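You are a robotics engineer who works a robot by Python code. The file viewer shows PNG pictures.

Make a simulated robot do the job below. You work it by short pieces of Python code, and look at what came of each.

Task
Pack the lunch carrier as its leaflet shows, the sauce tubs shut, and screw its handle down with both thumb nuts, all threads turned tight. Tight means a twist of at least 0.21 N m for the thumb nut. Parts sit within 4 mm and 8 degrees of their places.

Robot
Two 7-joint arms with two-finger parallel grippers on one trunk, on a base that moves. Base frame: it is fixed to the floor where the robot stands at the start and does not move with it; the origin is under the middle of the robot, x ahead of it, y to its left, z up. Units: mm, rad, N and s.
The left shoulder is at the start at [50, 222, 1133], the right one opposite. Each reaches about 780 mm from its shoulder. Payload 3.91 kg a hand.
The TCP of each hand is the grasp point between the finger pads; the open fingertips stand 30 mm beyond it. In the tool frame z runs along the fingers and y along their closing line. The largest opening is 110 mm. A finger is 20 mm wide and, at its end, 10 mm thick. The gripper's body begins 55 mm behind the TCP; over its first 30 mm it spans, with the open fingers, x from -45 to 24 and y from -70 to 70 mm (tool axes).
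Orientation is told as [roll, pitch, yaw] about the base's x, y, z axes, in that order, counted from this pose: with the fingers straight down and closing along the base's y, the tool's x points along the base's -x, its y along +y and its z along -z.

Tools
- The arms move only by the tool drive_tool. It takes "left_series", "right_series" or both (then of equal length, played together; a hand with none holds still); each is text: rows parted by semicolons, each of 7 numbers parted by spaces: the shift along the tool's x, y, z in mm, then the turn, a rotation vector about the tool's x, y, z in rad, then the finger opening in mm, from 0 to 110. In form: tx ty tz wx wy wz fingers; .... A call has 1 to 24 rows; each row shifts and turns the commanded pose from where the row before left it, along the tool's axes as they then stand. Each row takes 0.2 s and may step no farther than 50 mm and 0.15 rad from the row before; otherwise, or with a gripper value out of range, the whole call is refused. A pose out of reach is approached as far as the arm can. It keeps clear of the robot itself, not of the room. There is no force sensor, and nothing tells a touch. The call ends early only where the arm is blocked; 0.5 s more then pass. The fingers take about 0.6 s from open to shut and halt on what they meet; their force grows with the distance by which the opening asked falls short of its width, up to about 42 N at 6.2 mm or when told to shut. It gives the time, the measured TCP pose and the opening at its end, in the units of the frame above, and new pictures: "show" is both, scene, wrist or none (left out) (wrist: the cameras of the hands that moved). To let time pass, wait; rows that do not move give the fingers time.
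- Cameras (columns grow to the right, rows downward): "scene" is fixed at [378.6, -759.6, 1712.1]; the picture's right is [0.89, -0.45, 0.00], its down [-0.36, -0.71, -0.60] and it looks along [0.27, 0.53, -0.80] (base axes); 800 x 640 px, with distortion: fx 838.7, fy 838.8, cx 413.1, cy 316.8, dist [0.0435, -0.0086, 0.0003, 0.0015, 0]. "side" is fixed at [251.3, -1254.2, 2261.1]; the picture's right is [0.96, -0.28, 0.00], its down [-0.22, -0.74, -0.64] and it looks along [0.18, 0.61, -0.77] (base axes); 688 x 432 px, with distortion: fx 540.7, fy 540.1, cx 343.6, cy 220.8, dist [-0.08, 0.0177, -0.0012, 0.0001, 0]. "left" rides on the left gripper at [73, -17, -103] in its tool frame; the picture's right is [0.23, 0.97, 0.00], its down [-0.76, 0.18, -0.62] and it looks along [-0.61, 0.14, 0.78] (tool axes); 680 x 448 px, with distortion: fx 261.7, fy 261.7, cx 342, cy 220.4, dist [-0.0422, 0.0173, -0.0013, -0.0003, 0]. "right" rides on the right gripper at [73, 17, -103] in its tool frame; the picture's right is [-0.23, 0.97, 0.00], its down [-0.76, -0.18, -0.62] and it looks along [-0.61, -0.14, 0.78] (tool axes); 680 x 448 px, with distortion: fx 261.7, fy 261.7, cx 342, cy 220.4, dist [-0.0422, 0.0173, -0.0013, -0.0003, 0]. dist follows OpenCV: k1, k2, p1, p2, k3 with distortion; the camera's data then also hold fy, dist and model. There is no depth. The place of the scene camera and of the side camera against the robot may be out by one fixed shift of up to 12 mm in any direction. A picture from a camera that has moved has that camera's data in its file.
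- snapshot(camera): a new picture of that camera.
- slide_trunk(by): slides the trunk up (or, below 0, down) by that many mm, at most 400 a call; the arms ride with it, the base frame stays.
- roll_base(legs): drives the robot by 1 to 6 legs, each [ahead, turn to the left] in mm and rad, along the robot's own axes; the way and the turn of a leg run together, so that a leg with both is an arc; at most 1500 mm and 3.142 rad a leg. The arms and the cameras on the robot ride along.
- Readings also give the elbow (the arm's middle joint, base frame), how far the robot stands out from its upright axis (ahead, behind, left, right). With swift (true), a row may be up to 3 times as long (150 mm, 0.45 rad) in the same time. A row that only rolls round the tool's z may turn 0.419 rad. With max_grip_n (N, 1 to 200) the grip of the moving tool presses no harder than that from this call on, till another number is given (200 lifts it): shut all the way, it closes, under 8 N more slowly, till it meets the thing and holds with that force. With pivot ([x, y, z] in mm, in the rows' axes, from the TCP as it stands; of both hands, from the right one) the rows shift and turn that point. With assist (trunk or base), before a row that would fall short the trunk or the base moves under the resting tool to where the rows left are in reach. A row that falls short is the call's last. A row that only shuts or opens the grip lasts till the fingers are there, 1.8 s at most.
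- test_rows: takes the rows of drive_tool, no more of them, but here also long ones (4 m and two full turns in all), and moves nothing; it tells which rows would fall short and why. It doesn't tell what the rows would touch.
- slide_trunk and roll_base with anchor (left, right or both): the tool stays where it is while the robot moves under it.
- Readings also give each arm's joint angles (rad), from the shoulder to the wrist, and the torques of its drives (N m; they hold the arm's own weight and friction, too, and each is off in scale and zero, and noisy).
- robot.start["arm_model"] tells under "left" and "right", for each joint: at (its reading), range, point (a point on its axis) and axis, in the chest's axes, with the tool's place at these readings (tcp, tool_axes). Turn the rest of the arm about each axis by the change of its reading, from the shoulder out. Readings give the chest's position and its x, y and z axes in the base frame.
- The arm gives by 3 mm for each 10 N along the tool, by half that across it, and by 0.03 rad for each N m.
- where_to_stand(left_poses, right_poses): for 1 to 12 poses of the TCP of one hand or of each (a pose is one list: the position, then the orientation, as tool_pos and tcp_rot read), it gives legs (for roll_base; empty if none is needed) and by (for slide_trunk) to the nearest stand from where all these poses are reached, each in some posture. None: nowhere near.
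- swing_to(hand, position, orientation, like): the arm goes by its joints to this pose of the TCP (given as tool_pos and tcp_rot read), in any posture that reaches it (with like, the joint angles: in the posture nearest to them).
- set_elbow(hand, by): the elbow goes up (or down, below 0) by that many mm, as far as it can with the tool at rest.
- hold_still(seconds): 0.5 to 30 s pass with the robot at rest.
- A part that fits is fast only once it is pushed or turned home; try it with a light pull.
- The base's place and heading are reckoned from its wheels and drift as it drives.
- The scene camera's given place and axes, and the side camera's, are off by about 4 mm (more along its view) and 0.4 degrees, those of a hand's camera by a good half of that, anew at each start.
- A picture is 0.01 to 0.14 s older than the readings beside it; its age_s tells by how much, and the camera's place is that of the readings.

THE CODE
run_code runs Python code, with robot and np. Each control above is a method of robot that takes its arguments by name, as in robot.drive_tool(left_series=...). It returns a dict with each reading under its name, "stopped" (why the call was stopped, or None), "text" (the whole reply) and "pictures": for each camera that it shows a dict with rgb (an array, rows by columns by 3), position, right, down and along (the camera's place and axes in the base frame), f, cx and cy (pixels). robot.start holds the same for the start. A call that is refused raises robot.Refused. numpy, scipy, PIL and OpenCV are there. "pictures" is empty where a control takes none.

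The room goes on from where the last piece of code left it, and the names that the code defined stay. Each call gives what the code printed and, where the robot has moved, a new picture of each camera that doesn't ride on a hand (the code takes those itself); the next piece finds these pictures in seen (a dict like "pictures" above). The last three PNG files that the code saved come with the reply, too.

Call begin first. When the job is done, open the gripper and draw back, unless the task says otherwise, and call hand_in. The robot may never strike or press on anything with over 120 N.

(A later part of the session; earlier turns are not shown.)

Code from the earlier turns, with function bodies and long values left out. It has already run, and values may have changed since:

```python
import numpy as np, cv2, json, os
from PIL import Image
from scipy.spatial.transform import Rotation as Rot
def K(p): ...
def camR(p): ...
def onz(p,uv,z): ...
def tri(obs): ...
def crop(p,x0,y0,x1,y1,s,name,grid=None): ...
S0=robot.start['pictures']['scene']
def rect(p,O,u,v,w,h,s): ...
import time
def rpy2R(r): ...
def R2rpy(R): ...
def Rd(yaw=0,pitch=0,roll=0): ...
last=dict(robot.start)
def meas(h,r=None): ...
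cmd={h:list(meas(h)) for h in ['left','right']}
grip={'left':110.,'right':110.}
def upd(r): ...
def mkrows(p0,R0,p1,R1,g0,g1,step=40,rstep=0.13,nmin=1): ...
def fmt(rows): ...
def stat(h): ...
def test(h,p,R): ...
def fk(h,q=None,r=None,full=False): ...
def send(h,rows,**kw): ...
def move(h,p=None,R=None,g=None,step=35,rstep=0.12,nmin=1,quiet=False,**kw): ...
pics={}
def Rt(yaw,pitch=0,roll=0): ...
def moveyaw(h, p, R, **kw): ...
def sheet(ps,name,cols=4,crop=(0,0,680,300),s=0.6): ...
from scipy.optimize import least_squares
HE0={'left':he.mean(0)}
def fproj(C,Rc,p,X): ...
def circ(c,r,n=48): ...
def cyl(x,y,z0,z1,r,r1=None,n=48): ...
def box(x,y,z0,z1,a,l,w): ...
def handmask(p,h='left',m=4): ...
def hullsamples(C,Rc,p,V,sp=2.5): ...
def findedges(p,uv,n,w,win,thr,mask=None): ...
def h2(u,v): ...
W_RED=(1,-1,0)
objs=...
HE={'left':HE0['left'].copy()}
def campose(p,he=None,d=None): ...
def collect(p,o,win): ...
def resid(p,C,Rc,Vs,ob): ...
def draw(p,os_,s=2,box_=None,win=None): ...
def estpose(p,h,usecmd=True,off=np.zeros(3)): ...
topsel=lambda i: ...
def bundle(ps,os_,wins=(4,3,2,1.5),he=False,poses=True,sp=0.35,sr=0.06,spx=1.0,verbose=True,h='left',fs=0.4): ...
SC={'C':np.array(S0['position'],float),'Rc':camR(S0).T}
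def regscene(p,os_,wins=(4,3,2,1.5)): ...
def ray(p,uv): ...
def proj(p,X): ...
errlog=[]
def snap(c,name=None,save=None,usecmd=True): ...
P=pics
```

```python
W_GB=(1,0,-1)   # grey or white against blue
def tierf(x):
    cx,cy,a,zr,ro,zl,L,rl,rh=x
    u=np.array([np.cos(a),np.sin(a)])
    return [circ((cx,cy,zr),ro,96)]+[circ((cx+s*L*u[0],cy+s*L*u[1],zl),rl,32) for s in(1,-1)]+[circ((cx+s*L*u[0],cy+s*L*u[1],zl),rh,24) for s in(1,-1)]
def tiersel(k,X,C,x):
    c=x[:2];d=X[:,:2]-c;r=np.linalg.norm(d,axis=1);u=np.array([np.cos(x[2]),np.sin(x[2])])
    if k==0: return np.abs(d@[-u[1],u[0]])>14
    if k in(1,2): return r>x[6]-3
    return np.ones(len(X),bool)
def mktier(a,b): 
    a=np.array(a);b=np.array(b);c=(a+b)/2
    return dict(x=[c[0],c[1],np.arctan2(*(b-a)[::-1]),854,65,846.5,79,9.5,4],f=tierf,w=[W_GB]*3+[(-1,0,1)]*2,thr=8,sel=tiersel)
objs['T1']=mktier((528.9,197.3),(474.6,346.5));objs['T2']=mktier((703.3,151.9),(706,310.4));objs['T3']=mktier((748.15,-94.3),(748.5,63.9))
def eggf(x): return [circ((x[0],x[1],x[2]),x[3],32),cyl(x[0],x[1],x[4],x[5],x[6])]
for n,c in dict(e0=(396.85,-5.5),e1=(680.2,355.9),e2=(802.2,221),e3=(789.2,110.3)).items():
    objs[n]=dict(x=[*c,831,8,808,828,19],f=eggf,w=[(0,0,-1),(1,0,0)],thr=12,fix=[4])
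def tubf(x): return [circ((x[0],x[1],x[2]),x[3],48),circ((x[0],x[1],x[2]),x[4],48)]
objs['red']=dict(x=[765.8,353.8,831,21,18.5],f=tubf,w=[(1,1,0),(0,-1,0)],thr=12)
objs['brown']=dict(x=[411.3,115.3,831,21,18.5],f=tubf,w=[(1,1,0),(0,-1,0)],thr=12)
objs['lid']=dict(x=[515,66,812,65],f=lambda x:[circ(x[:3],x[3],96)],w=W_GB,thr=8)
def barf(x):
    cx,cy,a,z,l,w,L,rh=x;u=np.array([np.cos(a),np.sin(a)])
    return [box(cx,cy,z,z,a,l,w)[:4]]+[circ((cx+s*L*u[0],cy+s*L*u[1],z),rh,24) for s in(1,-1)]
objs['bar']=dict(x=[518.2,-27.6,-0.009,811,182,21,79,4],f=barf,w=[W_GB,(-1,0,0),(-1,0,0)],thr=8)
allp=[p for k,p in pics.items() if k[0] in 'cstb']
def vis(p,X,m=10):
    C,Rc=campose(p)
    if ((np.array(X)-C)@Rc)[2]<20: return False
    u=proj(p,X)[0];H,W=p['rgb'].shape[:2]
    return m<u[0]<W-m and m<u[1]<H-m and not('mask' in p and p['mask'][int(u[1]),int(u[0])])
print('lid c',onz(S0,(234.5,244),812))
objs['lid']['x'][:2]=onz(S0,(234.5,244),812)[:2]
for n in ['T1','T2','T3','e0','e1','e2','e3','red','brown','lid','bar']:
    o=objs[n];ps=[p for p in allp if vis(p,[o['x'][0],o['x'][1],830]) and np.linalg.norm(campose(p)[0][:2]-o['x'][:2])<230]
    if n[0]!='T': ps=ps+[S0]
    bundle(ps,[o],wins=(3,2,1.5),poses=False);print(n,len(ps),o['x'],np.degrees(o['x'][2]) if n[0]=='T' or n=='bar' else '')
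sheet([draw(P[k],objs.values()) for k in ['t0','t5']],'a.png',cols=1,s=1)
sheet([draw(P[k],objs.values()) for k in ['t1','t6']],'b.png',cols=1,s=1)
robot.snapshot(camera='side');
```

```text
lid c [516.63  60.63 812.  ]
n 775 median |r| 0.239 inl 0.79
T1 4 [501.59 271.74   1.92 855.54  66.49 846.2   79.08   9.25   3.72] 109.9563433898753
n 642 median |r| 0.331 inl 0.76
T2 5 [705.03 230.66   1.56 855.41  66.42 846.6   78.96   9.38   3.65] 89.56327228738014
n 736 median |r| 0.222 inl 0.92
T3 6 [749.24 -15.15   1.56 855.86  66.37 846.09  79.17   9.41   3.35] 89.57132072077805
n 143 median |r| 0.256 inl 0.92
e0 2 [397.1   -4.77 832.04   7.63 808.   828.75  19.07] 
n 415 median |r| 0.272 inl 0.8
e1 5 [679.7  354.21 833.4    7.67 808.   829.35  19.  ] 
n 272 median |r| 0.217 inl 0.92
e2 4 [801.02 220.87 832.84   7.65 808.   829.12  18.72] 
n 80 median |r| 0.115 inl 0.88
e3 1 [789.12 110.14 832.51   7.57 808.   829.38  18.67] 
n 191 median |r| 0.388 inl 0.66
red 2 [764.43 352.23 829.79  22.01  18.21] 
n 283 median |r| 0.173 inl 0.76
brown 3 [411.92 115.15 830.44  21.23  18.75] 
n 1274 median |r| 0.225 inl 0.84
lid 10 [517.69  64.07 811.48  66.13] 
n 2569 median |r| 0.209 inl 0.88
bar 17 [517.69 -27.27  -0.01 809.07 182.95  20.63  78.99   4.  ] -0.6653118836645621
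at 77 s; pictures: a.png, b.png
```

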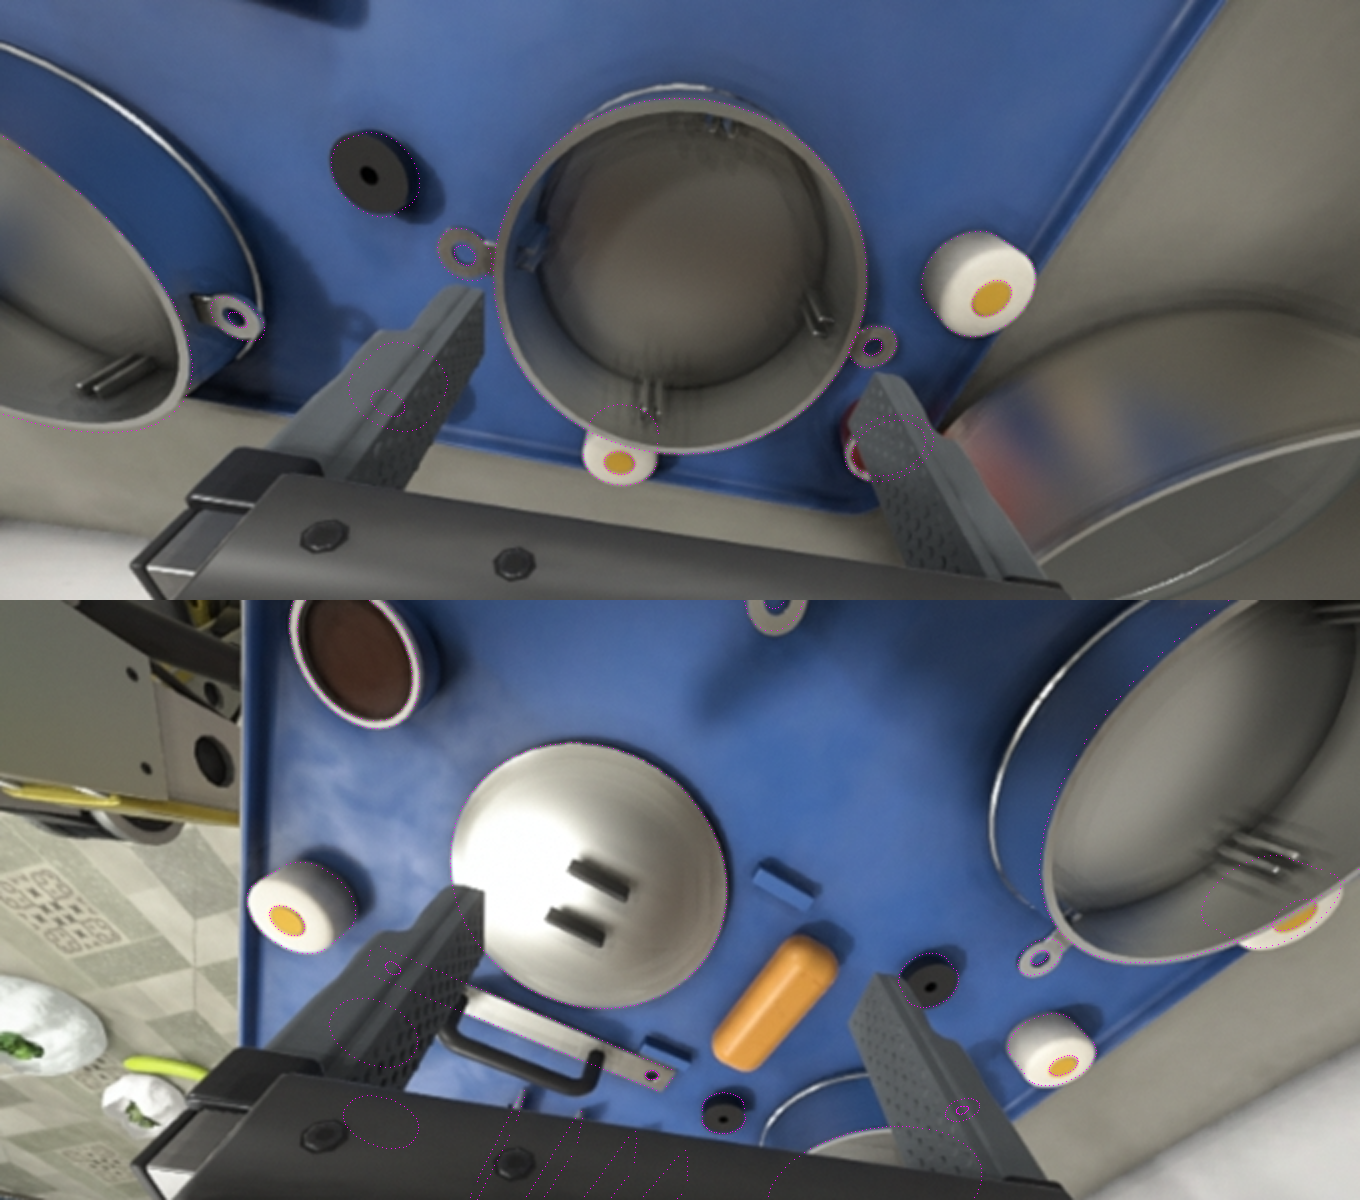

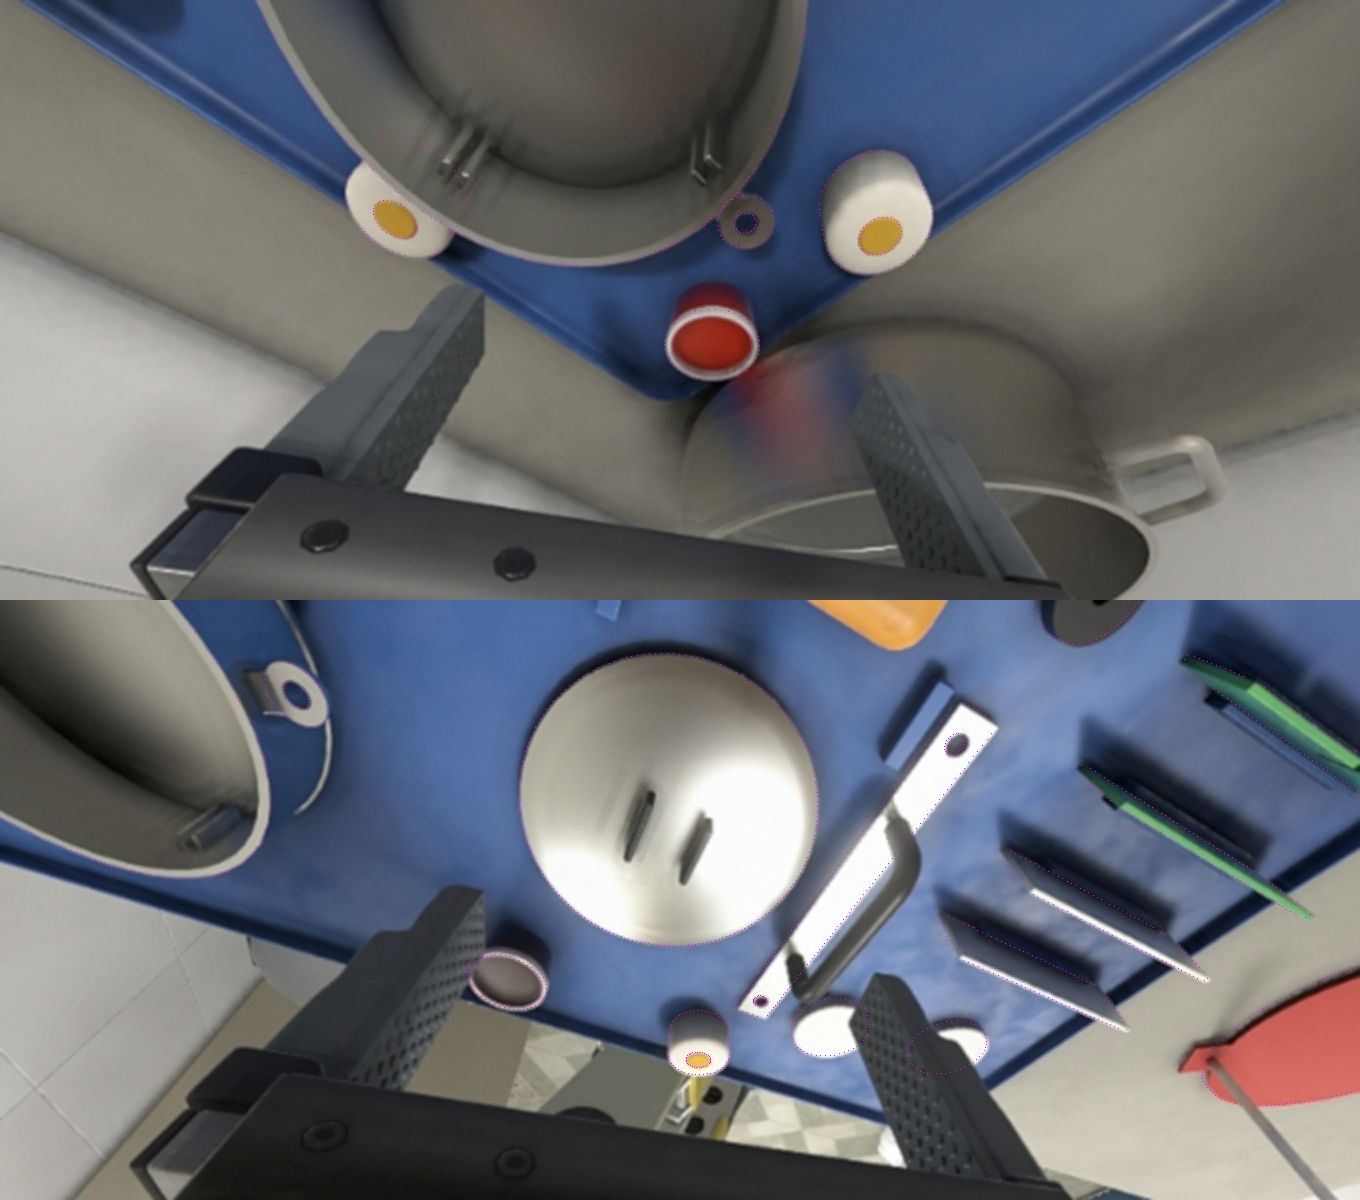

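```python
class Short(Exception): pass
def send(h,rows,pre=True,**kw):
    if pre and len(rows)<=24:
        t=robot.test_rows(**{h+'_series':fmt(rows)})['text']
        if 'every row is in reach' not in t: raise Short(t)
    for i in range(0,len(rows),24):
        r=upd(robot.drive_tool(**{h+'_series':fmt(rows[i:i+24])},**kw))
        if r['stopped'] or 'short' in r['text']:
            print('!!',r['stopped'],[l for l in r['text'].split('\n') if 'short' in l or 'block' in l]); return False
    return True
def move(h,p=None,R=None,g=None,step=35,rstep=0.12,nmin=1,quiet=False,pre=True,**kw):
    p=cmd[h][0].copy() if p is None else np.array(p,float); R=cmd[h][1] if R is None else R
    g1=grip[h] if g is None else g
    rows=mkrows(cmd[h][0],cmd[h][1],p,R,g1,g1,step,rstep,nmin)
    ok=send(h,rows,pre,**kw);grip[h]=g1
    cmd[h]=[p,R] if ok else list(meas(h))
    if not quiet or not ok: stat(h)
    if not ok: raise Short('stopped')
    return ok
L='left'
move(L,[580,-100,1050],Rd(-110))
r=upd(robot.set_elbow(hand=L,by=-120));stat(L);print(last['left_elbow'])
move(L,[565,-393,1040],Rd(-110));snap(L,'b1');snap('scene','h1')
move(L,[565,-393,1040],Rd(-20));snap(L,'b2');snap('scene','h2')
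move(L,[565,-393,1040],Rd(40));snap(L,'b3');snap('scene','h3')
move(L,[565,-393,1040],Rd(-52));snap(L,'b4');snap('scene','h4')
move(L,[565,-393,1040],Rd(-142));snap(L,'b5');snap('scene','h5')
move(L,[565,-393,1040],Rd(-200));snap(L,'b6');snap('scene','h6')
sheet([P['b%d'%i] for i in range(1,7)],'a.png',cols=2,s=1.2)
sheet([P['h%d'%i] for i in range(1,7)],'b.png',cols=3,crop=(270,200,540,500),s=2)
```

```text
left t=79 pos [ 581.6  -98.1 1048.7] rpy [  -0.4     0.   -110.12] gap 109.9 err [ 1.6  1.9 -1.3] rerr [ 0.14  0.38 -0.12] q [ 0.4   2.49 -0.81  2.23  2.22 -0.98 -0.88] 
left t=81 pos [ 581.5  -98.3 1048.5] rpy [  -0.4     0.   -110.01] gap 109.9 err [ 1.5  1.7 -1.5] rerr [ 0.14  0.38 -0.01] q [ 0.95  2.17 -0.95  2.23  1.89 -1.44 -0.63] 
[484.4, 169.2, 1271.9]
left t=83 pos [ 566.5 -392.4 1037.5] rpy [  -0.34    0.06 -110.18] gap 109.9 err [ 1.5  0.6 -2.5] rerr [ 0.17  0.3  -0.18] q [ 1.38  0.95 -1.12  1.57  1.46 -1.87 -0.2 ] 
left t=86 pos [ 566.3 -392.7 1037.4] rpy [  0.06   0.23 -19.77] gap 109.9 err [ 1.3  0.3 -2.6] rerr [0.13 0.2  0.23] q [ 1.36  0.95 -1.11  1.58  1.45 -1.85  1.38] 
left t=88 pos [ 565.8 -393.1 1037.2] rpy [-0.06  0.06 40.11] gap 109.9 err [ 0.8 -0.1 -2.8] rerr [-0.08  0.01  0.11] q [ 1.31  0.94 -1.06  1.58  1.42 -1.87  2.42] 
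left t=92 pos [ 566.  -392.5 1037.8] rpy [ -0.06   0.06 -51.74] gap 109.9 err [ 1.   0.5 -2.2] rerr [0.01 0.08 0.26] q [ 1.32  0.95 -1.08  1.58  1.42 -1.85  0.81] 
left t=95 pos [ 567.1 -392.9 1038.4] rpy [  -0.23   -0.06 -141.86] gap 109.9 err [ 2.1  0.1 -1.6] rerr [0.15 0.19 0.14] q [ 1.33  0.95 -1.11  1.58  1.44 -1.83 -0.76] 
left t=97 pos [ 566.9 -392.8 1038.9] rpy [ -0.06  -0.34 160.2 ] gap 109.9 err [ 1.9  0.2 -1.1] rerr [0.17 0.3  0.2 ] q [ 1.34  0.96 -1.12  1.58  1.44 -1.83 -1.77]
at 97 s; pictures: scene, side, a.png, b.png
```

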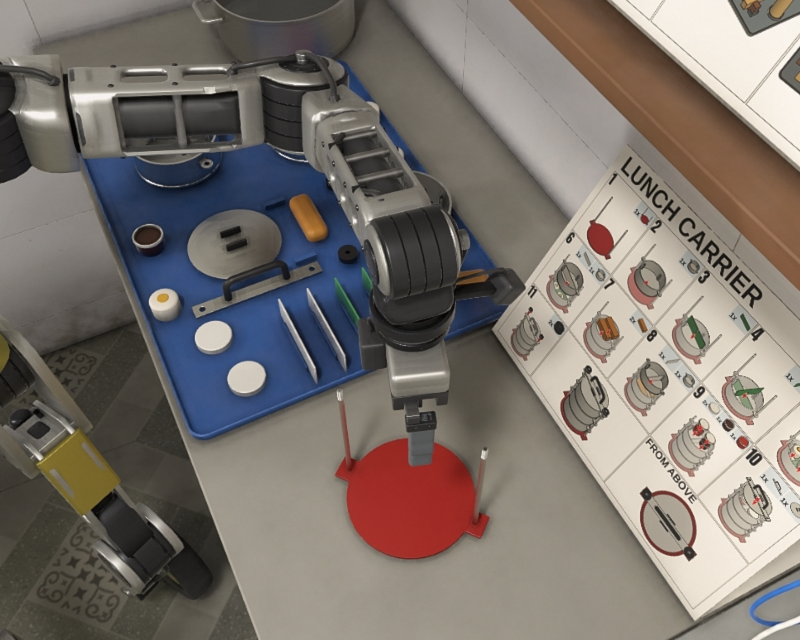

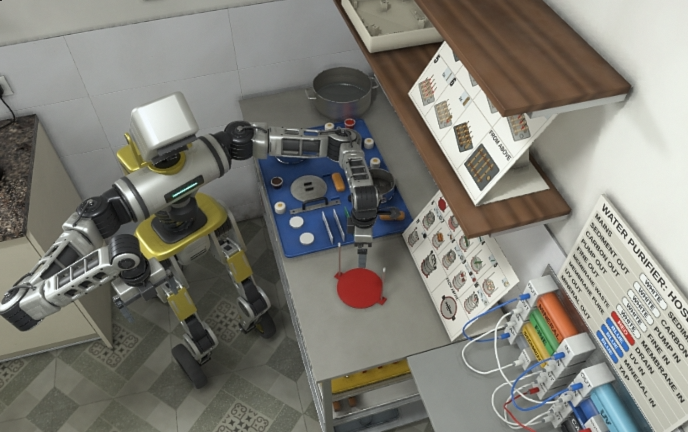

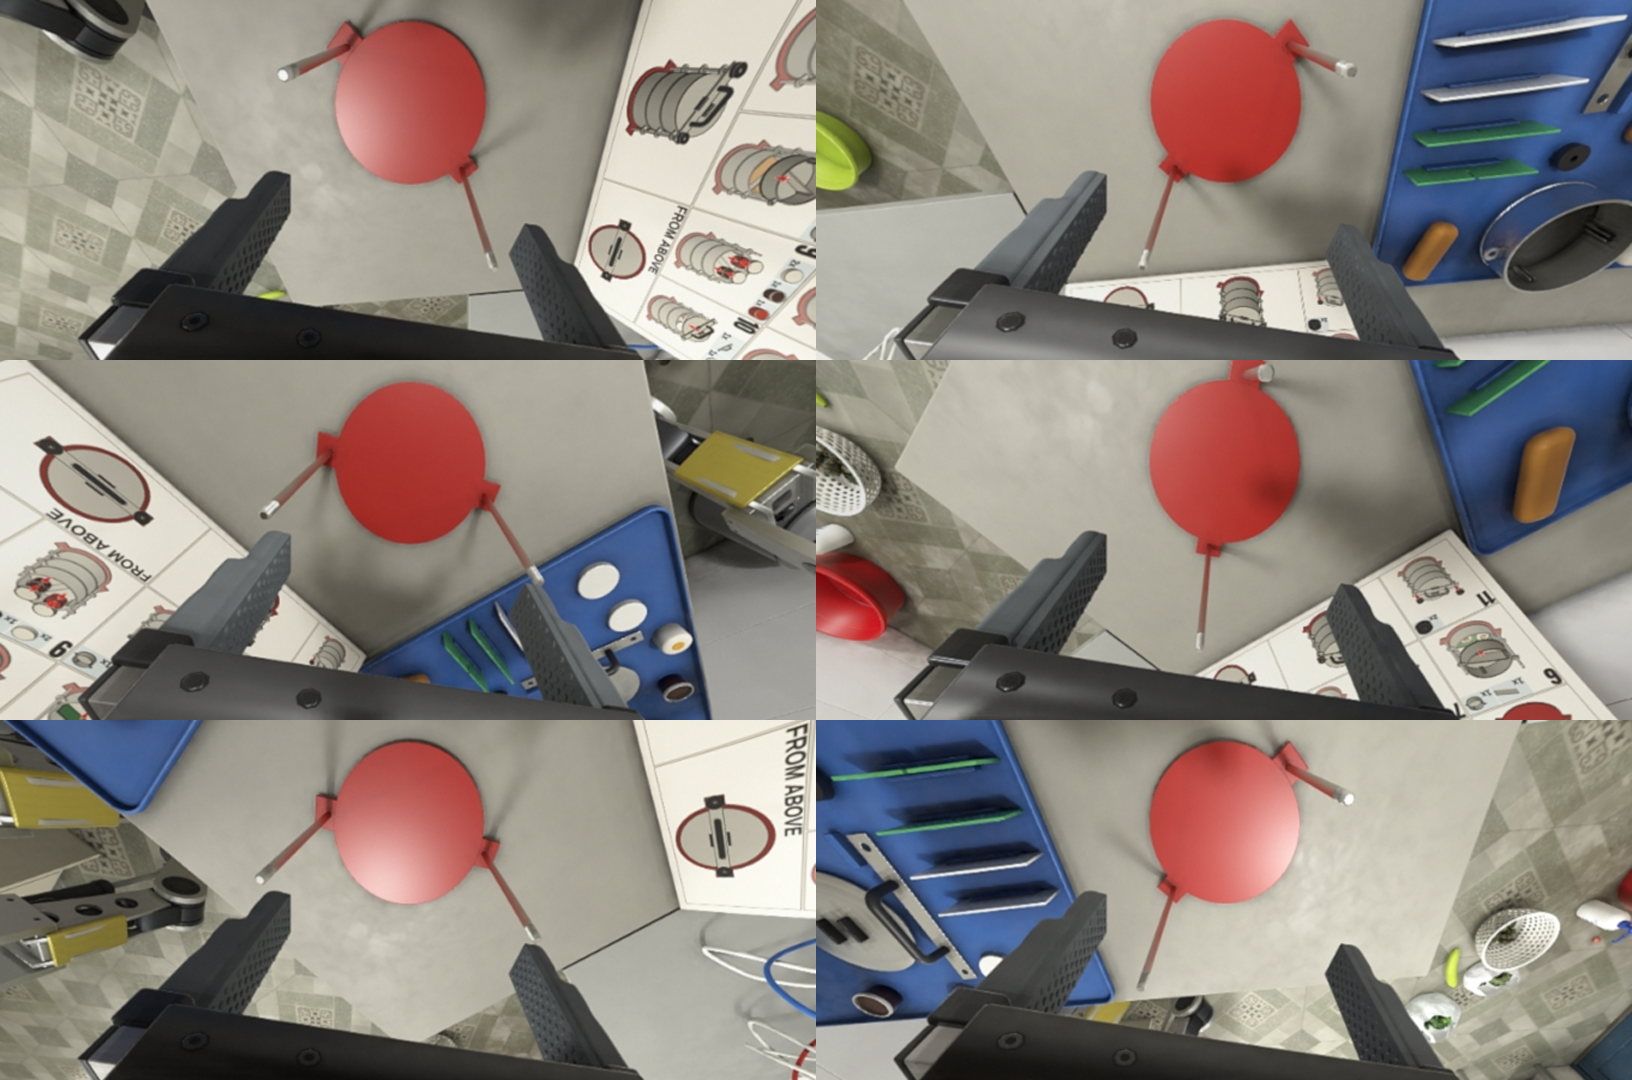

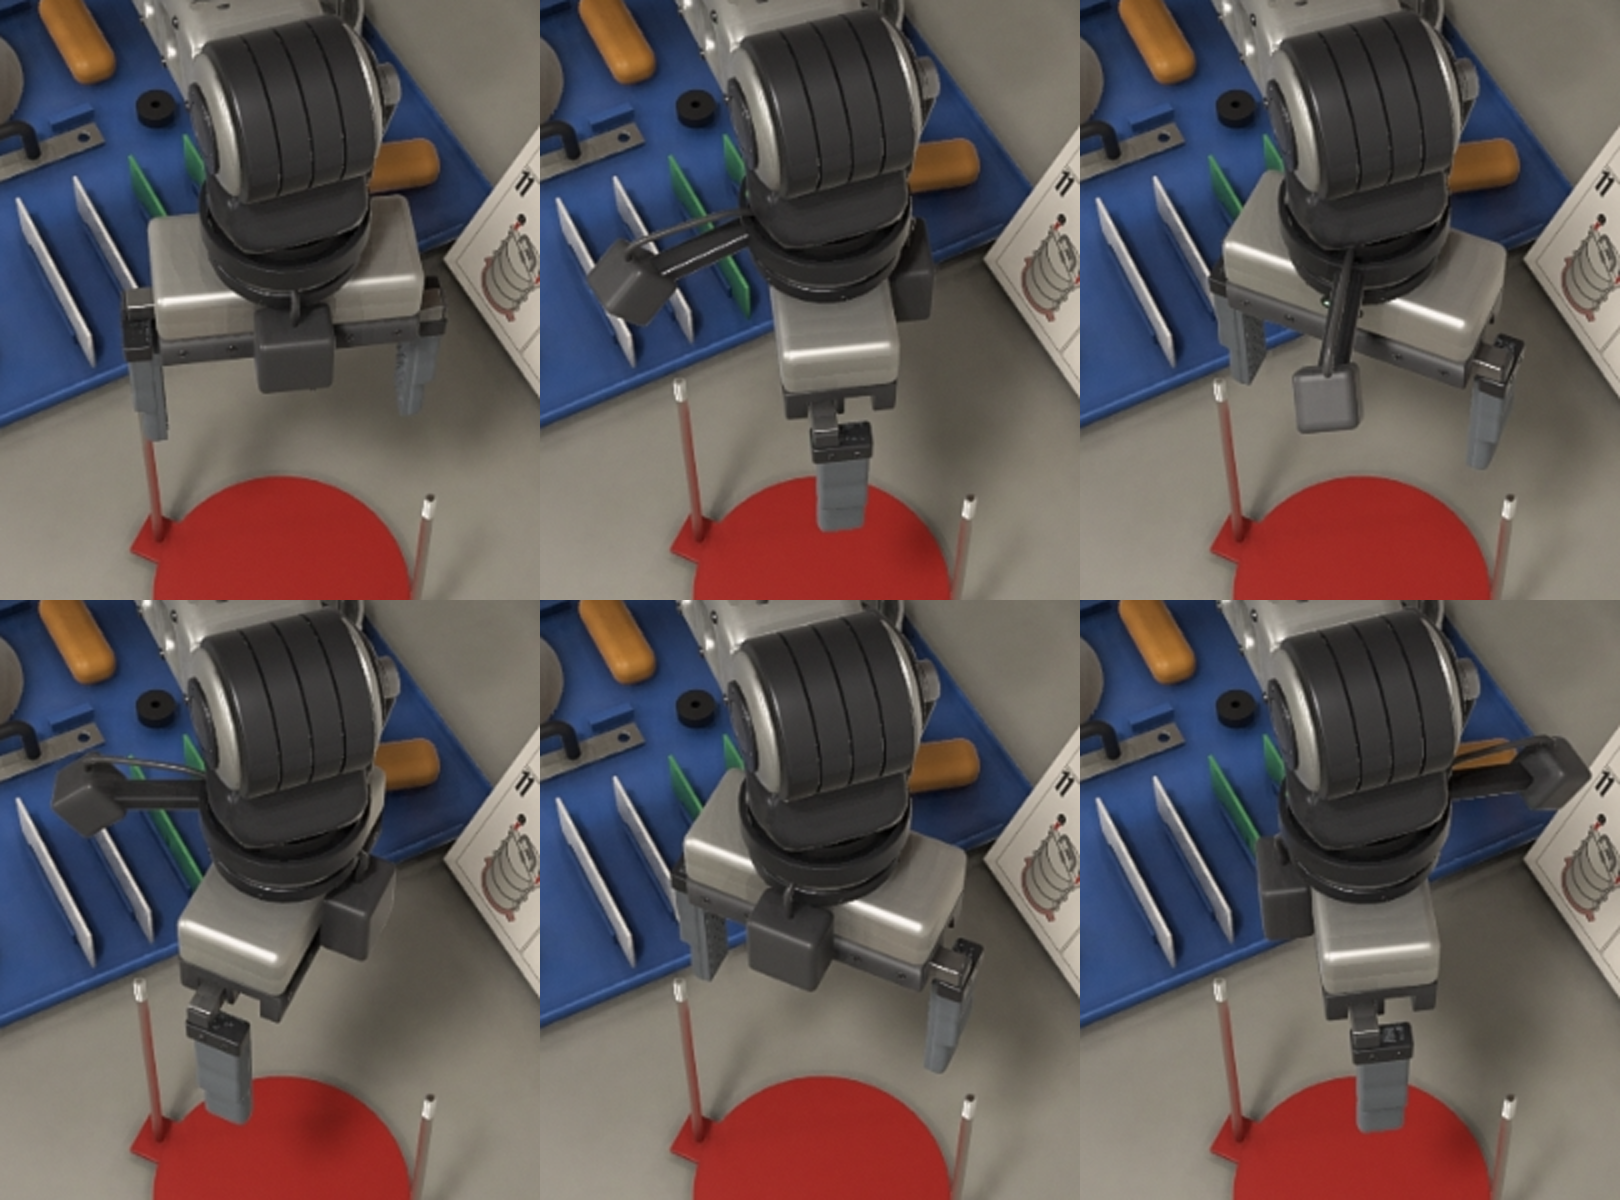

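```python
e=np.array(errlog[-6:]);print(e.mean(0),e.std(0))
for k in ['b%d'%i for i in range(1,7)]: P[k]['est']=estpose(P[k],L,True,e.mean(0))
cmd[L][0]=cmd[L][0]+e.mean(0)
def basef(x):
    cx,cy,a,z,R,Lr,zt,rr,tl,tw=x;u=np.array([np.cos(a),np.sin(a)])
    return [cyl(cx,cy,z-.1,z,R,n=96),box(cx,cy,z,z,a,2*tl,tw)[:4]]+[cyl(cx+s*Lr*u[0],cy+s*Lr*u[1],z+20,zt,rr,n=24) for s in(1,-1)]
def basesel(k,X,C,x):
    d=X[:,:2]-x[:2];u=np.array([np.cos(x[2]),np.sin(x[2])]);r=np.linalg.norm(d,axis=1)
    if k==0: return (np.abs(d@[-u[1],u[0]])>18)
    if k==1: return r>x[4]+3
    return X[:,2]>x[3]+30
objs['base']=dict(x=[564.6,-392.7,np.radians(-51.8),805.4,74.1,79,979.5,3,93,26],f=basef,w=[W_RED,W_RED,None,None],thr=8,sel=basesel)
bs=[P['b%d'%i] for i in range(7)]
bundle(bs,[objs['base']],wins=(3,2,1.5));print(objs['base']['x'],np.degrees(objs['base']['x'][2]))
print(np.array([np.r_[p['d'][:3],np.degrees(p['d'][3:])] for p in bs]))
ims=[]
bx=objs['base']['x'];U=np.array([np.cos(bx[2]),np.sin(bx[2]),0]);V_=np.array([-U[1],U[0],0]);CC=np.array([bx[0],bx[1],0])
for p in bs[1:]+[S0]:
    for s in(1,-1):
        u=proj(p,CC+s*79*U+[0,0,976])[0].astype(int);u=np.clip(u,16,None)
        ims.append(draw(p,[objs['base']],s=7,box_=(u[0]-16,u[1]-16,u[0]+16,u[1]+16)))
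sheet(ims,'a.png',cols=7,s=1)
eh=HE['left'];Rc=Rot.from_rotvec(eh[3:]).as_matrix()
def bx3(x0,x1,y0,y1,z0,z1): return np.array([[x,y,z] for x in(x0,x1) for y in(y0,y1) for z in(z0,z1)],float)
HAND={'cam':eh[:3]+bx3(-11,11,-11,11,-24,0)@Rc.T,'body':bx3(-24,24,-55,55,-100,-55),'box':bx3(-45,-24,-15,15,-97,-55),'flange':cyl(0,0,-150,-100,33,n=24),
 'stalk':np.array([c+d for c in(np.array([80,-19,-113.]),np.array([30,-7,-120.])) for d in bx3(-5,5,-5,5,-5,5)])}
ims=[]
for i in range(1,7):
    p=P['h%d'%i];Pp,R=P['b%d'%i]['est']
    ims.append(draw(p,[dict(x=[0],f=lambda x:[Pp+V@R.T for V in HAND.values()])],s=4,box_=(280,240,540,420)))
sheet(ims,'b.png',cols=2,s=.75)
robot.snapshot(camera='side');
```

```text
[ 1.45  0.21 -2.27] [0.33 0.31 0.59]
n 1983 median |r| 0.111 inl 0.95
[ 565.33 -392.13   -0.91  803.16   74.54   79.37  977.86    2.8    92.48   28.1 ] -52.06228092155618
[[ 0.55  0.3  -0.    0.01 -0.08  0.  ]
 [-0.58 -0.17 -0.24  0.01  0.01 -0.01]
 [ 0.02 -0.27  0.38  0.01 -0.04 -0.05]
 [-0.14 -0.28  0.34  0.01 -0.   -0.  ]
 [ 0.18  0.27  0.14  0.06 -0.03 -0.01]
 [-0.03  0.31 -0.26  0.06  0.02  0.04]
 [-0.02 -0.15 -0.35  0.02 -0.02  0.04]]
at 97 s; pictures: a.png, b.png
```

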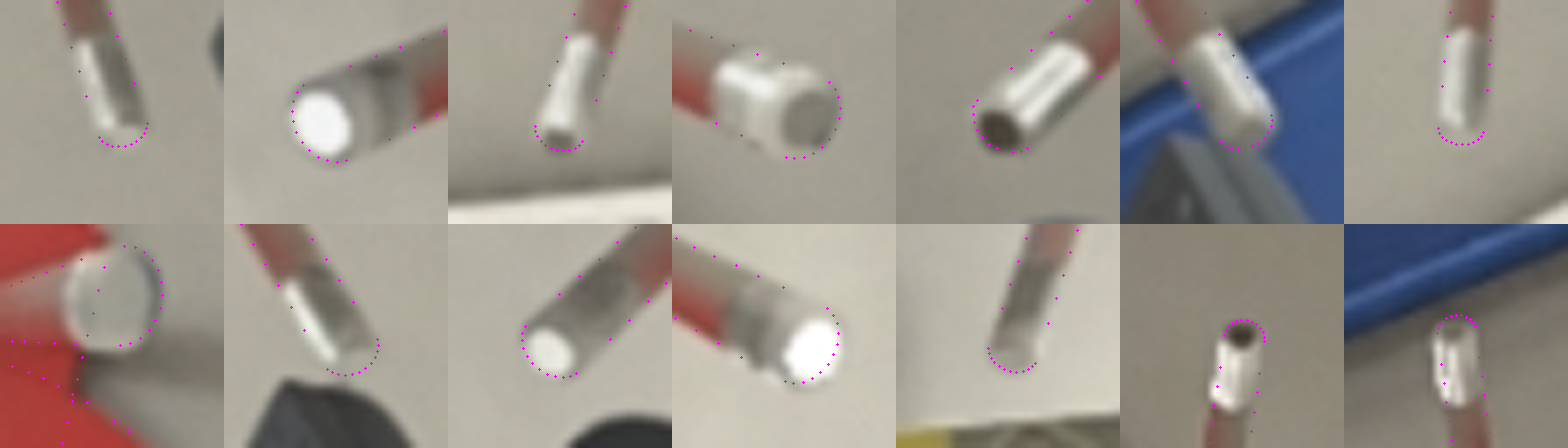

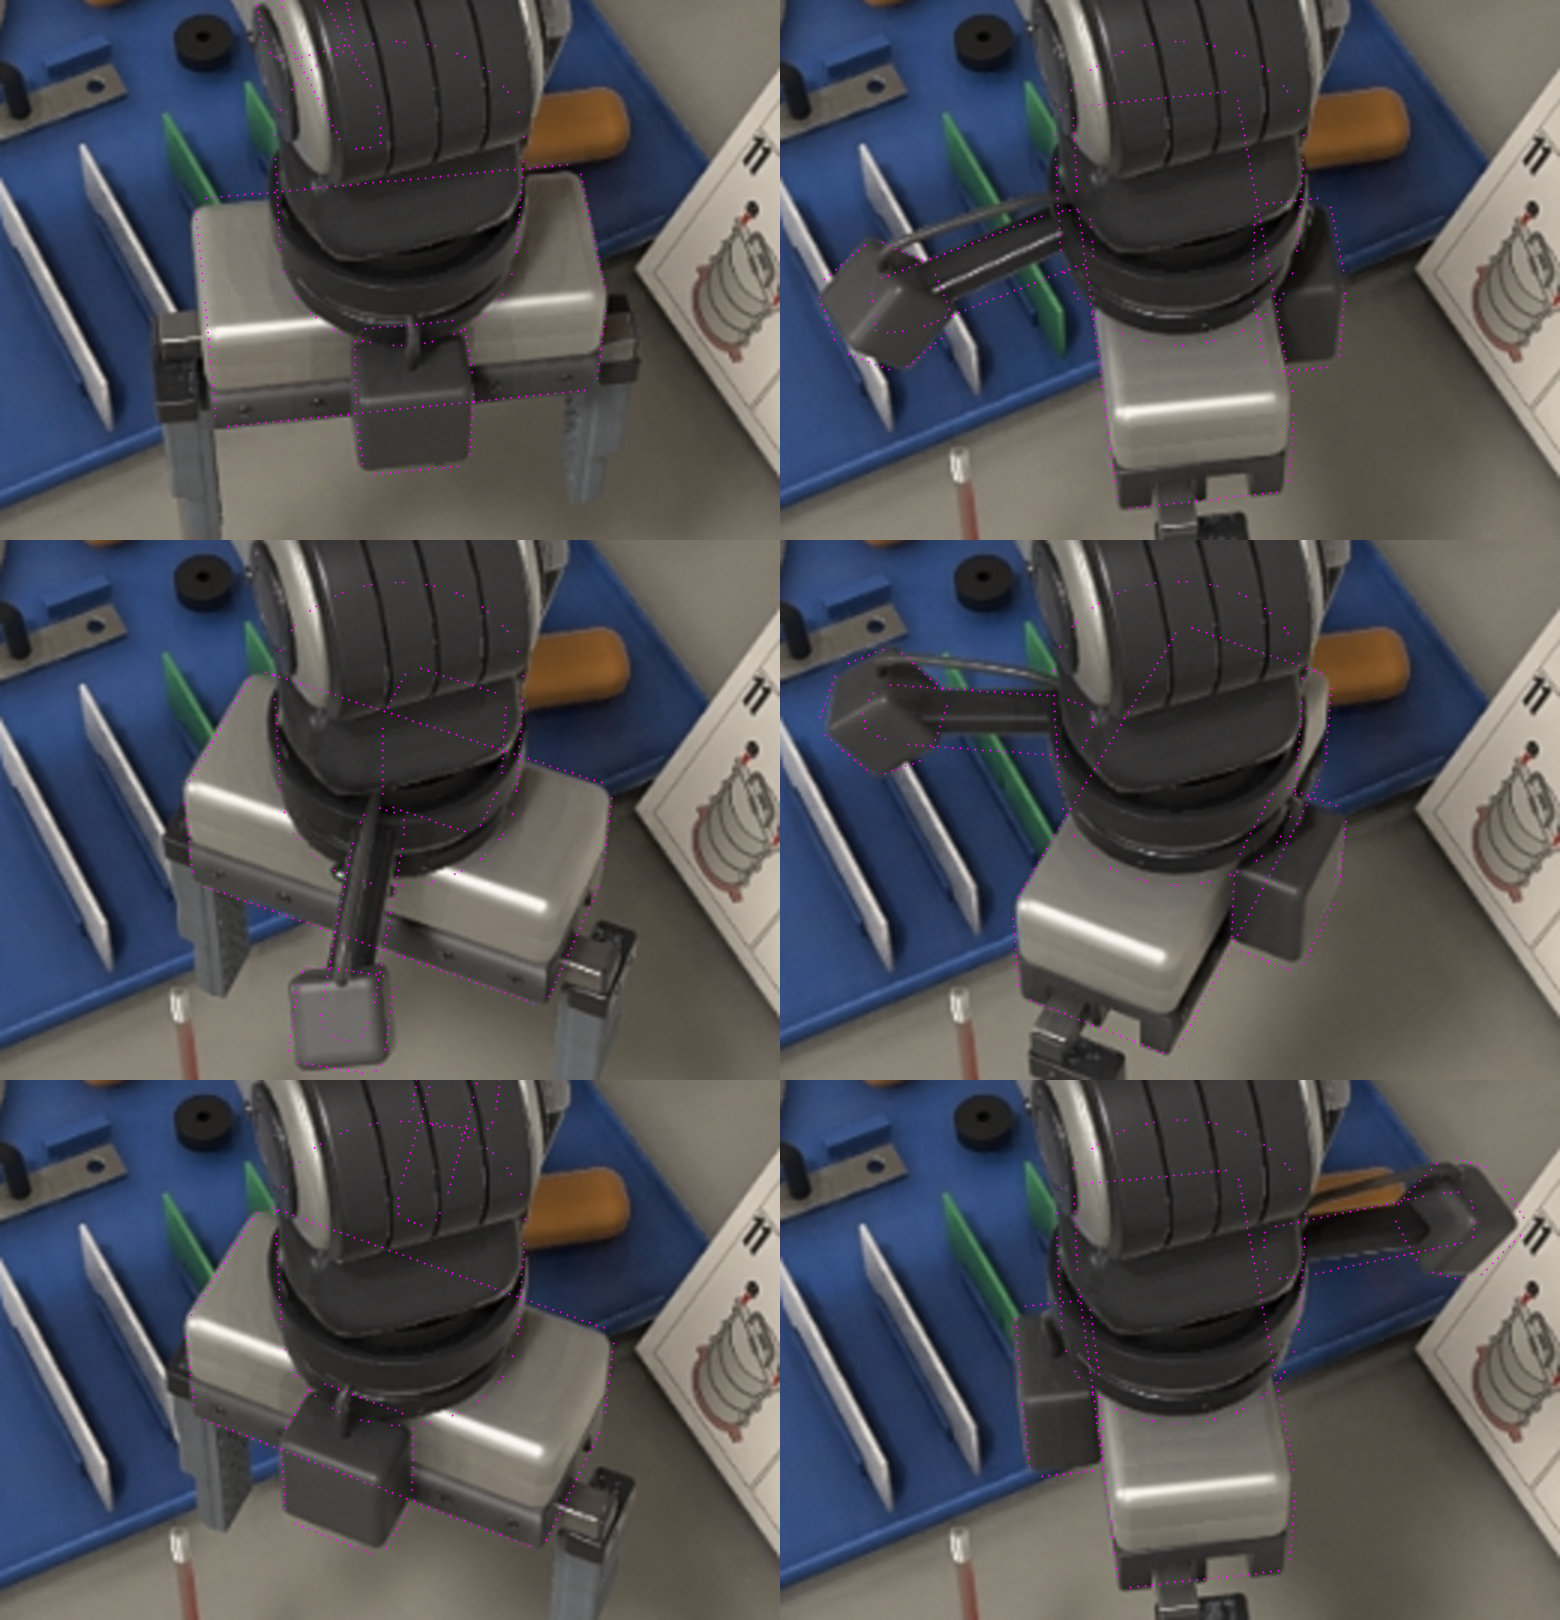

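```python
def bundle(ps,os_,wins=(4,3,2,1.5),he=False,poses=True,sp=0.35,sr=0.06,spx=1.0,verbose=True,h='left',fs=0.4,nfev=10,rng=260):
    for win in wins:
        obs=[[collect(p,o,win) if ('hand' not in p or 'rng' not in o or np.linalg.norm(campose(p)[0][:2]-o['x'][:2])<o['rng']) else [] for o in os_] for p in ps]
        free=[[i for i in range(len(o['x'])) if i not in o.get('fix',[])] for o in os_]
        hp=[poses and 'hand' in p for p in ps]
        x0=np.concatenate([np.array(o['x'],float)[f] for o,f in zip(os_,free)]+[HE[h] if he else []]+[p.get('d',np.zeros(6)) for p,k in zip(ps,hp) if k])
        oo=np.cumsum([0]+[len(f) for f in free]);ho=oo[-1];po=ho+(6 if he else 0)+6*(np.cumsum(hp)-1)
        def unpack(x):
            xs=[]
            for k,(o,f) in enumerate(zip(os_,free)):
                v=np.array(o['x'],float);v[f]=x[oo[k]:oo[k+1]];xs.append(v)
            return xs,(x[ho:ho+6] if he else None),[x[a:a+6] if k else None for a,k in zip(po,hp)]
        def fun(x,raw=False,ids=False):
            xs,H,ds=unpack(x);Vs=[o['f'](v) for o,v in zip(os_,xs)];r=[];pr=[];I=[];I2=[]
            for i,(p,ob,d) in enumerate(zip(ps,obs,ds)):
                C,Rc=campose(p,H if p.get('hand')==h else None,d)
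                for k,(V,b) in enumerate(zip(Vs,ob)):
                    a=resid(p,C,Rc,V,b);r+=a
                    if ids: I+=[(i,k)]*sum(len(z) for z in a)
                if d is not None:
                    pr.append(np.r_[d[:3]/p.get('sp',sp),np.degrees(d[3:])/p.get('sr',sr)]);I2+=[(i,-1)]*6
            for k,(o,v) in enumerate(zip(os_,xs)):
                if 'prior' in o: a=np.atleast_1d(o['prior'](v));pr.append(a);I2+=[(-1,k)]*len(a)
            if ids: return np.array(I+I2)
            r=np.concatenate(r)
            if raw: return r
            return np.concatenate([np.sign(r)*fs*np.sqrt(np.log1p((r/fs)**2))/spx]+pr)
        ID=fun(x0,ids=True)
        def jac(x):
            f0=fun(x);J=np.zeros((len(f0),len(x)));eps=1e-5
            for j in range(max([len(f) for f in free]+[0])):
                y=x.copy();ks=[k for k,f in enumerate(free) if j<len(f)]
                for k in ks: y[oo[k]+j]+=eps
                d=(fun(y)-f0)/eps
                for k in ks: m=ID[:,1]==k;J[m,oo[k]+j]=d[m]
            for j in range(6):
                if he: y=x.copy();y[ho+j]+=eps;J[:,ho+j]=(fun(y)-f0)/eps
                if any(hp):
                    y=x.copy();ks=[i for i,k in enumerate(hp) if k]
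                    for i in ks: y[po[i]+j]+=eps
                    d=(fun(y)-f0)/eps
                    for i in ks: m=ID[:,0]==i;J[m,po[i]+j]=d[m]
            return J
        s=least_squares(fun,x0,jac,x_scale='jac',max_nfev=nfev)
        xs,H,ds=unpack(s.x)
        for o,v in zip(os_,xs): o['x']=v
        if he: HE[h]=H.copy()
        for p,d in zip(ps,ds):
            if d is not None: p['d']=d.copy()
    r=fun(s.x,True)
    if verbose: print('n',len(r),'median |r|',round(np.median(np.abs(r)),3),'inl',round((np.abs(r)<.6).mean(),2))
    s.oo=oo
    return s
for k in ['t3','t4','t5','t6']: P[k]['est']=estpose(P[k],L,False);P[k]['sp']=0.45
for n in ['T1','T2','T3']: objs[n]['x'][6]=79;objs[n]['fix']=[6];objs[n]['rng']=230
objs['bar']['x'][6]=79;objs['bar']['fix']=[6]
objs['base']['x'][5]=79;objs['base']['fix']=[5]
for n in ['e0','e1','e2','e3','red','brown','lid']: objs[n]['rng']=230
allp=[p for k,p in pics.items() if k[0] in 'cstb']
t0=time.time();s=bundle(allp,list(objs.values()),wins=(2,1.5),he=True);print(time.time()-t0)
print(HE['left']-HE0['left'],np.degrees(HE['left'][3:]-HE0['left'][3:]))
cov=np.linalg.pinv(s.jac.T@s.jac);nf=s.oo[-1]
print('he sd',np.sqrt(np.diag(cov))[nf:nf+6]*[1,1,1,57,57,57])
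for n,o in objs.items(): print(n,o['x'],np.degrees(o['x'][4]) if n[0] in 'wg' else np.degrees(o['x'][2]) if n[0]=='T' or n[:2]=='ba' else '')
print(np.array([np.r_[p['d'][:3],np.degrees(p['d'][3:])] for p in allp if p is not None])[-14:])
regscene(S0,[objs[k] for k in ['w1','w2','g1','g2','cap1','cap2','nut1','nut2','base','bar','lid','e0','e1','e2','brown']],wins=(1.5,1.5))
```

```text
n 20243 median |r| 0.115 inl 0.96
51.99988055229187
[ 1.57  0.05 -0.37 -0.    0.    0.  ] [-0.28  0.04  0.17]
code25:64: RuntimeWarning: invalid value encountered in sqrt
  print('he sd',np.sqrt(np.diag(cov))[nf:nf+6]*[1,1,1,57,57,57])
he sd [0.09 0.08 0.29 0.02 0.02 0.02]
w1 [ 529.94 -141.66  808.    840.58    1.56  120.77    2.75] 89.54473604264683
w2 [ 569.93 -142.    808.    840.39    1.56  120.74    2.86] 89.56865230199632
g2 [ 609.99 -142.26  808.    840.26    1.56  120.32    3.01] 89.53559509180303
g1 [ 649.99 -142.66  808.    840.31    1.56  120.48    2.84] 89.57275096805218
cap1 [ 453.09 -158.03  808.    813.64   23.95] 
cap2 [437.13 -78.17 808.   813.76  23.97] 
nut2 [650.73 -31.44 809.45 819.75  13.84] 
nut1 [693.55 108.52 809.45 819.8   13.81] 
base [ 565.22 -392.01   -0.91  805.76   74.08   79.    979.12    2.83   91.93   28.04] -51.93100417862052
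T1 [502.24 271.39   1.92 856.63  66.21 847.46  79.     9.2    3.83] 109.97746944328499
T2 [704.81 230.81   1.56 856.63  66.15 847.03  79.     9.28   3.66] 89.53114859385964
T3 [748.55 -14.83   1.56 856.62  66.08 847.22  79.     9.25   3.51] 89.6227960834475
e0 [397.15  -4.54 832.86   7.63 808.   829.36  19.01] 
e1 [679.74 354.05 833.59   7.65 808.   829.63  18.93] 
e2 [800.61 221.24 833.76   7.69 808.   829.83  18.92] 
e3 [ 3.38e+09  1.50e+09 -8.52e+08 -3.60e+08  8.08e+02 -4.09e+09  8.73e+08] 
red [764.09 351.73 830.76  21.61  18.34] 
brown [411.6  115.24 831.08  21.14  18.7 ] 
lid [517.51  64.24 811.33  66.26] 
bar [517.58 -27.43  -0.01 809.21 182.7   20.53  79.     4.03] -0.5175633092596722
[[ 0.33  0.03 -0.13  0.02 -0.04 -0.01]
 [ 0.09  0.09 -0.12 -0.01 -0.03  0.04]
 [ 0.23 -0.1  -0.16  0.01 -0.    0.  ]
 [-0.15  0.39  0.13  0.03 -0.02 -0.01]
 [ 0.72 -0.21  0.45 -0.   -0.04  0.02]
 [-0.22 -0.42 -0.1   0.07 -0.02 -0.02]
 [-0.6   0.26  0.   -0.01  0.03  0.02]
 [-0.32  0.19 -0.43  0.03 -0.01 -0.03]
 [-0.62 -0.3  -0.18  0.02  0.01 -0.01]
 [ 0.2  -0.08  0.4   0.02 -0.06 -0.25]
 [-0.12 -0.03  0.45  0.04  0.02  0.02]
 [ 0.28  0.29  0.28  0.07 -0.04 -0.03]
 [-0.2   0.2  -0.21  0.06  0.03  0.04]
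 [-0.37  0.11 -0.32 -0.   -0.    0.2 ]]
scene [ -1.97  -4.7  -10.8 ] 0.13518560292794085
at 97 s; pictures: none, as the robot has not moved
```

```python
objs['e3']['x']=np.array([789.2,110.2,833.5,7.65,808,829.6,18.9])
bx=objs['base']['x'].copy();CA=np.degrees(bx[2]);U=np.array([np.cos(bx[2]),np.sin(bx[2]),0]);V_=np.array([-U[1],U[0],0]);CC=np.array([bx[0],bx[1],0])
def dirv(a): return np.array([np.cos(np.radians(a)),np.sin(np.radians(a)),0])
def pose_avg(h,n=4,fix=True,amp=0.0):
    es=[];rs=[]
    for i in range(n):
        if amp: 
            send(h,[[0,0,-amp,0,0,0,grip[h]],[0,0,amp,0,0,0,grip[h]]],pre=False)
        else: send(h,[[0,0,0,0,0,0,grip[h]]],pre=False)
        p=snap(h);Pe,Re=estpose(p,h,False);es.append(Pe-cmd[h][0]);rs.append(Rot.from_matrix(Re@cmd[h][1].T).as_rotvec())
    es=np.array(es);rs=np.array(rs)
    return es,np.degrees(rs)
t=objs['T2']['x'];ga=np.degrees(t[2])+112
G=np.array([t[0],t[1],0])+64.5*dirv(ga);gy=ga+90-360
print(G,gy)
move(L,[620,-150,1040],Rd(-130))
move(L,[G[0],G[1],940],Rd(gy),g=26)
print(pose_avg(L,3));print(pose_avg(L,3,amp=1))
p=snap(L,'g0');Image.fromarray(draw(p,[objs['T2']])).save('a.png')
```

```text
[644.81 207.14   0.  ] -68.46885140614035
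left t=100 pos [ 619.8 -150.8 1040.3] rpy [   0.17   -0.23 -130.06] gap 109.9 err [-0.2 -0.8  0.3] rerr [-0.29  0.02 -0.06] q [ 1.16  1.85 -1.08  2.05  1.72 -1.6  -0.9 ] 
left t=102 pos [642.5 207.4 941.1] rpy [  0.11   0.11 -68.24] gap 26.3 err [-2.31  0.26  1.1 ] rerr [ 0.15 -0.06  0.23] q [ 1.31  2.55 -1.78  1.66  1.76 -1.21 -0.99] 
(array([[-2.15,  1.17,  1.5 ],
       [-2.15,  1.17,  1.55],
       [-2.26,  1.07,  1.55]]), array([[ 0.27, -0.05,  0.29],
       [ 0.32, -0.03,  0.28],
       [ 0.32, -0.03,  0.27]]))
(array([[-2.22,  1.01,  1.55],
       [-2.16,  0.96,  1.49],
       [-1.83,  0.04,  0.71]]), array([[ 0.32, -0.03,  0.27],
       [ 0.31, -0.03,  0.27],
       [ 0.33, -0.07,  0.17]]))
at 105 s; pictures: scene, side, a.png
```

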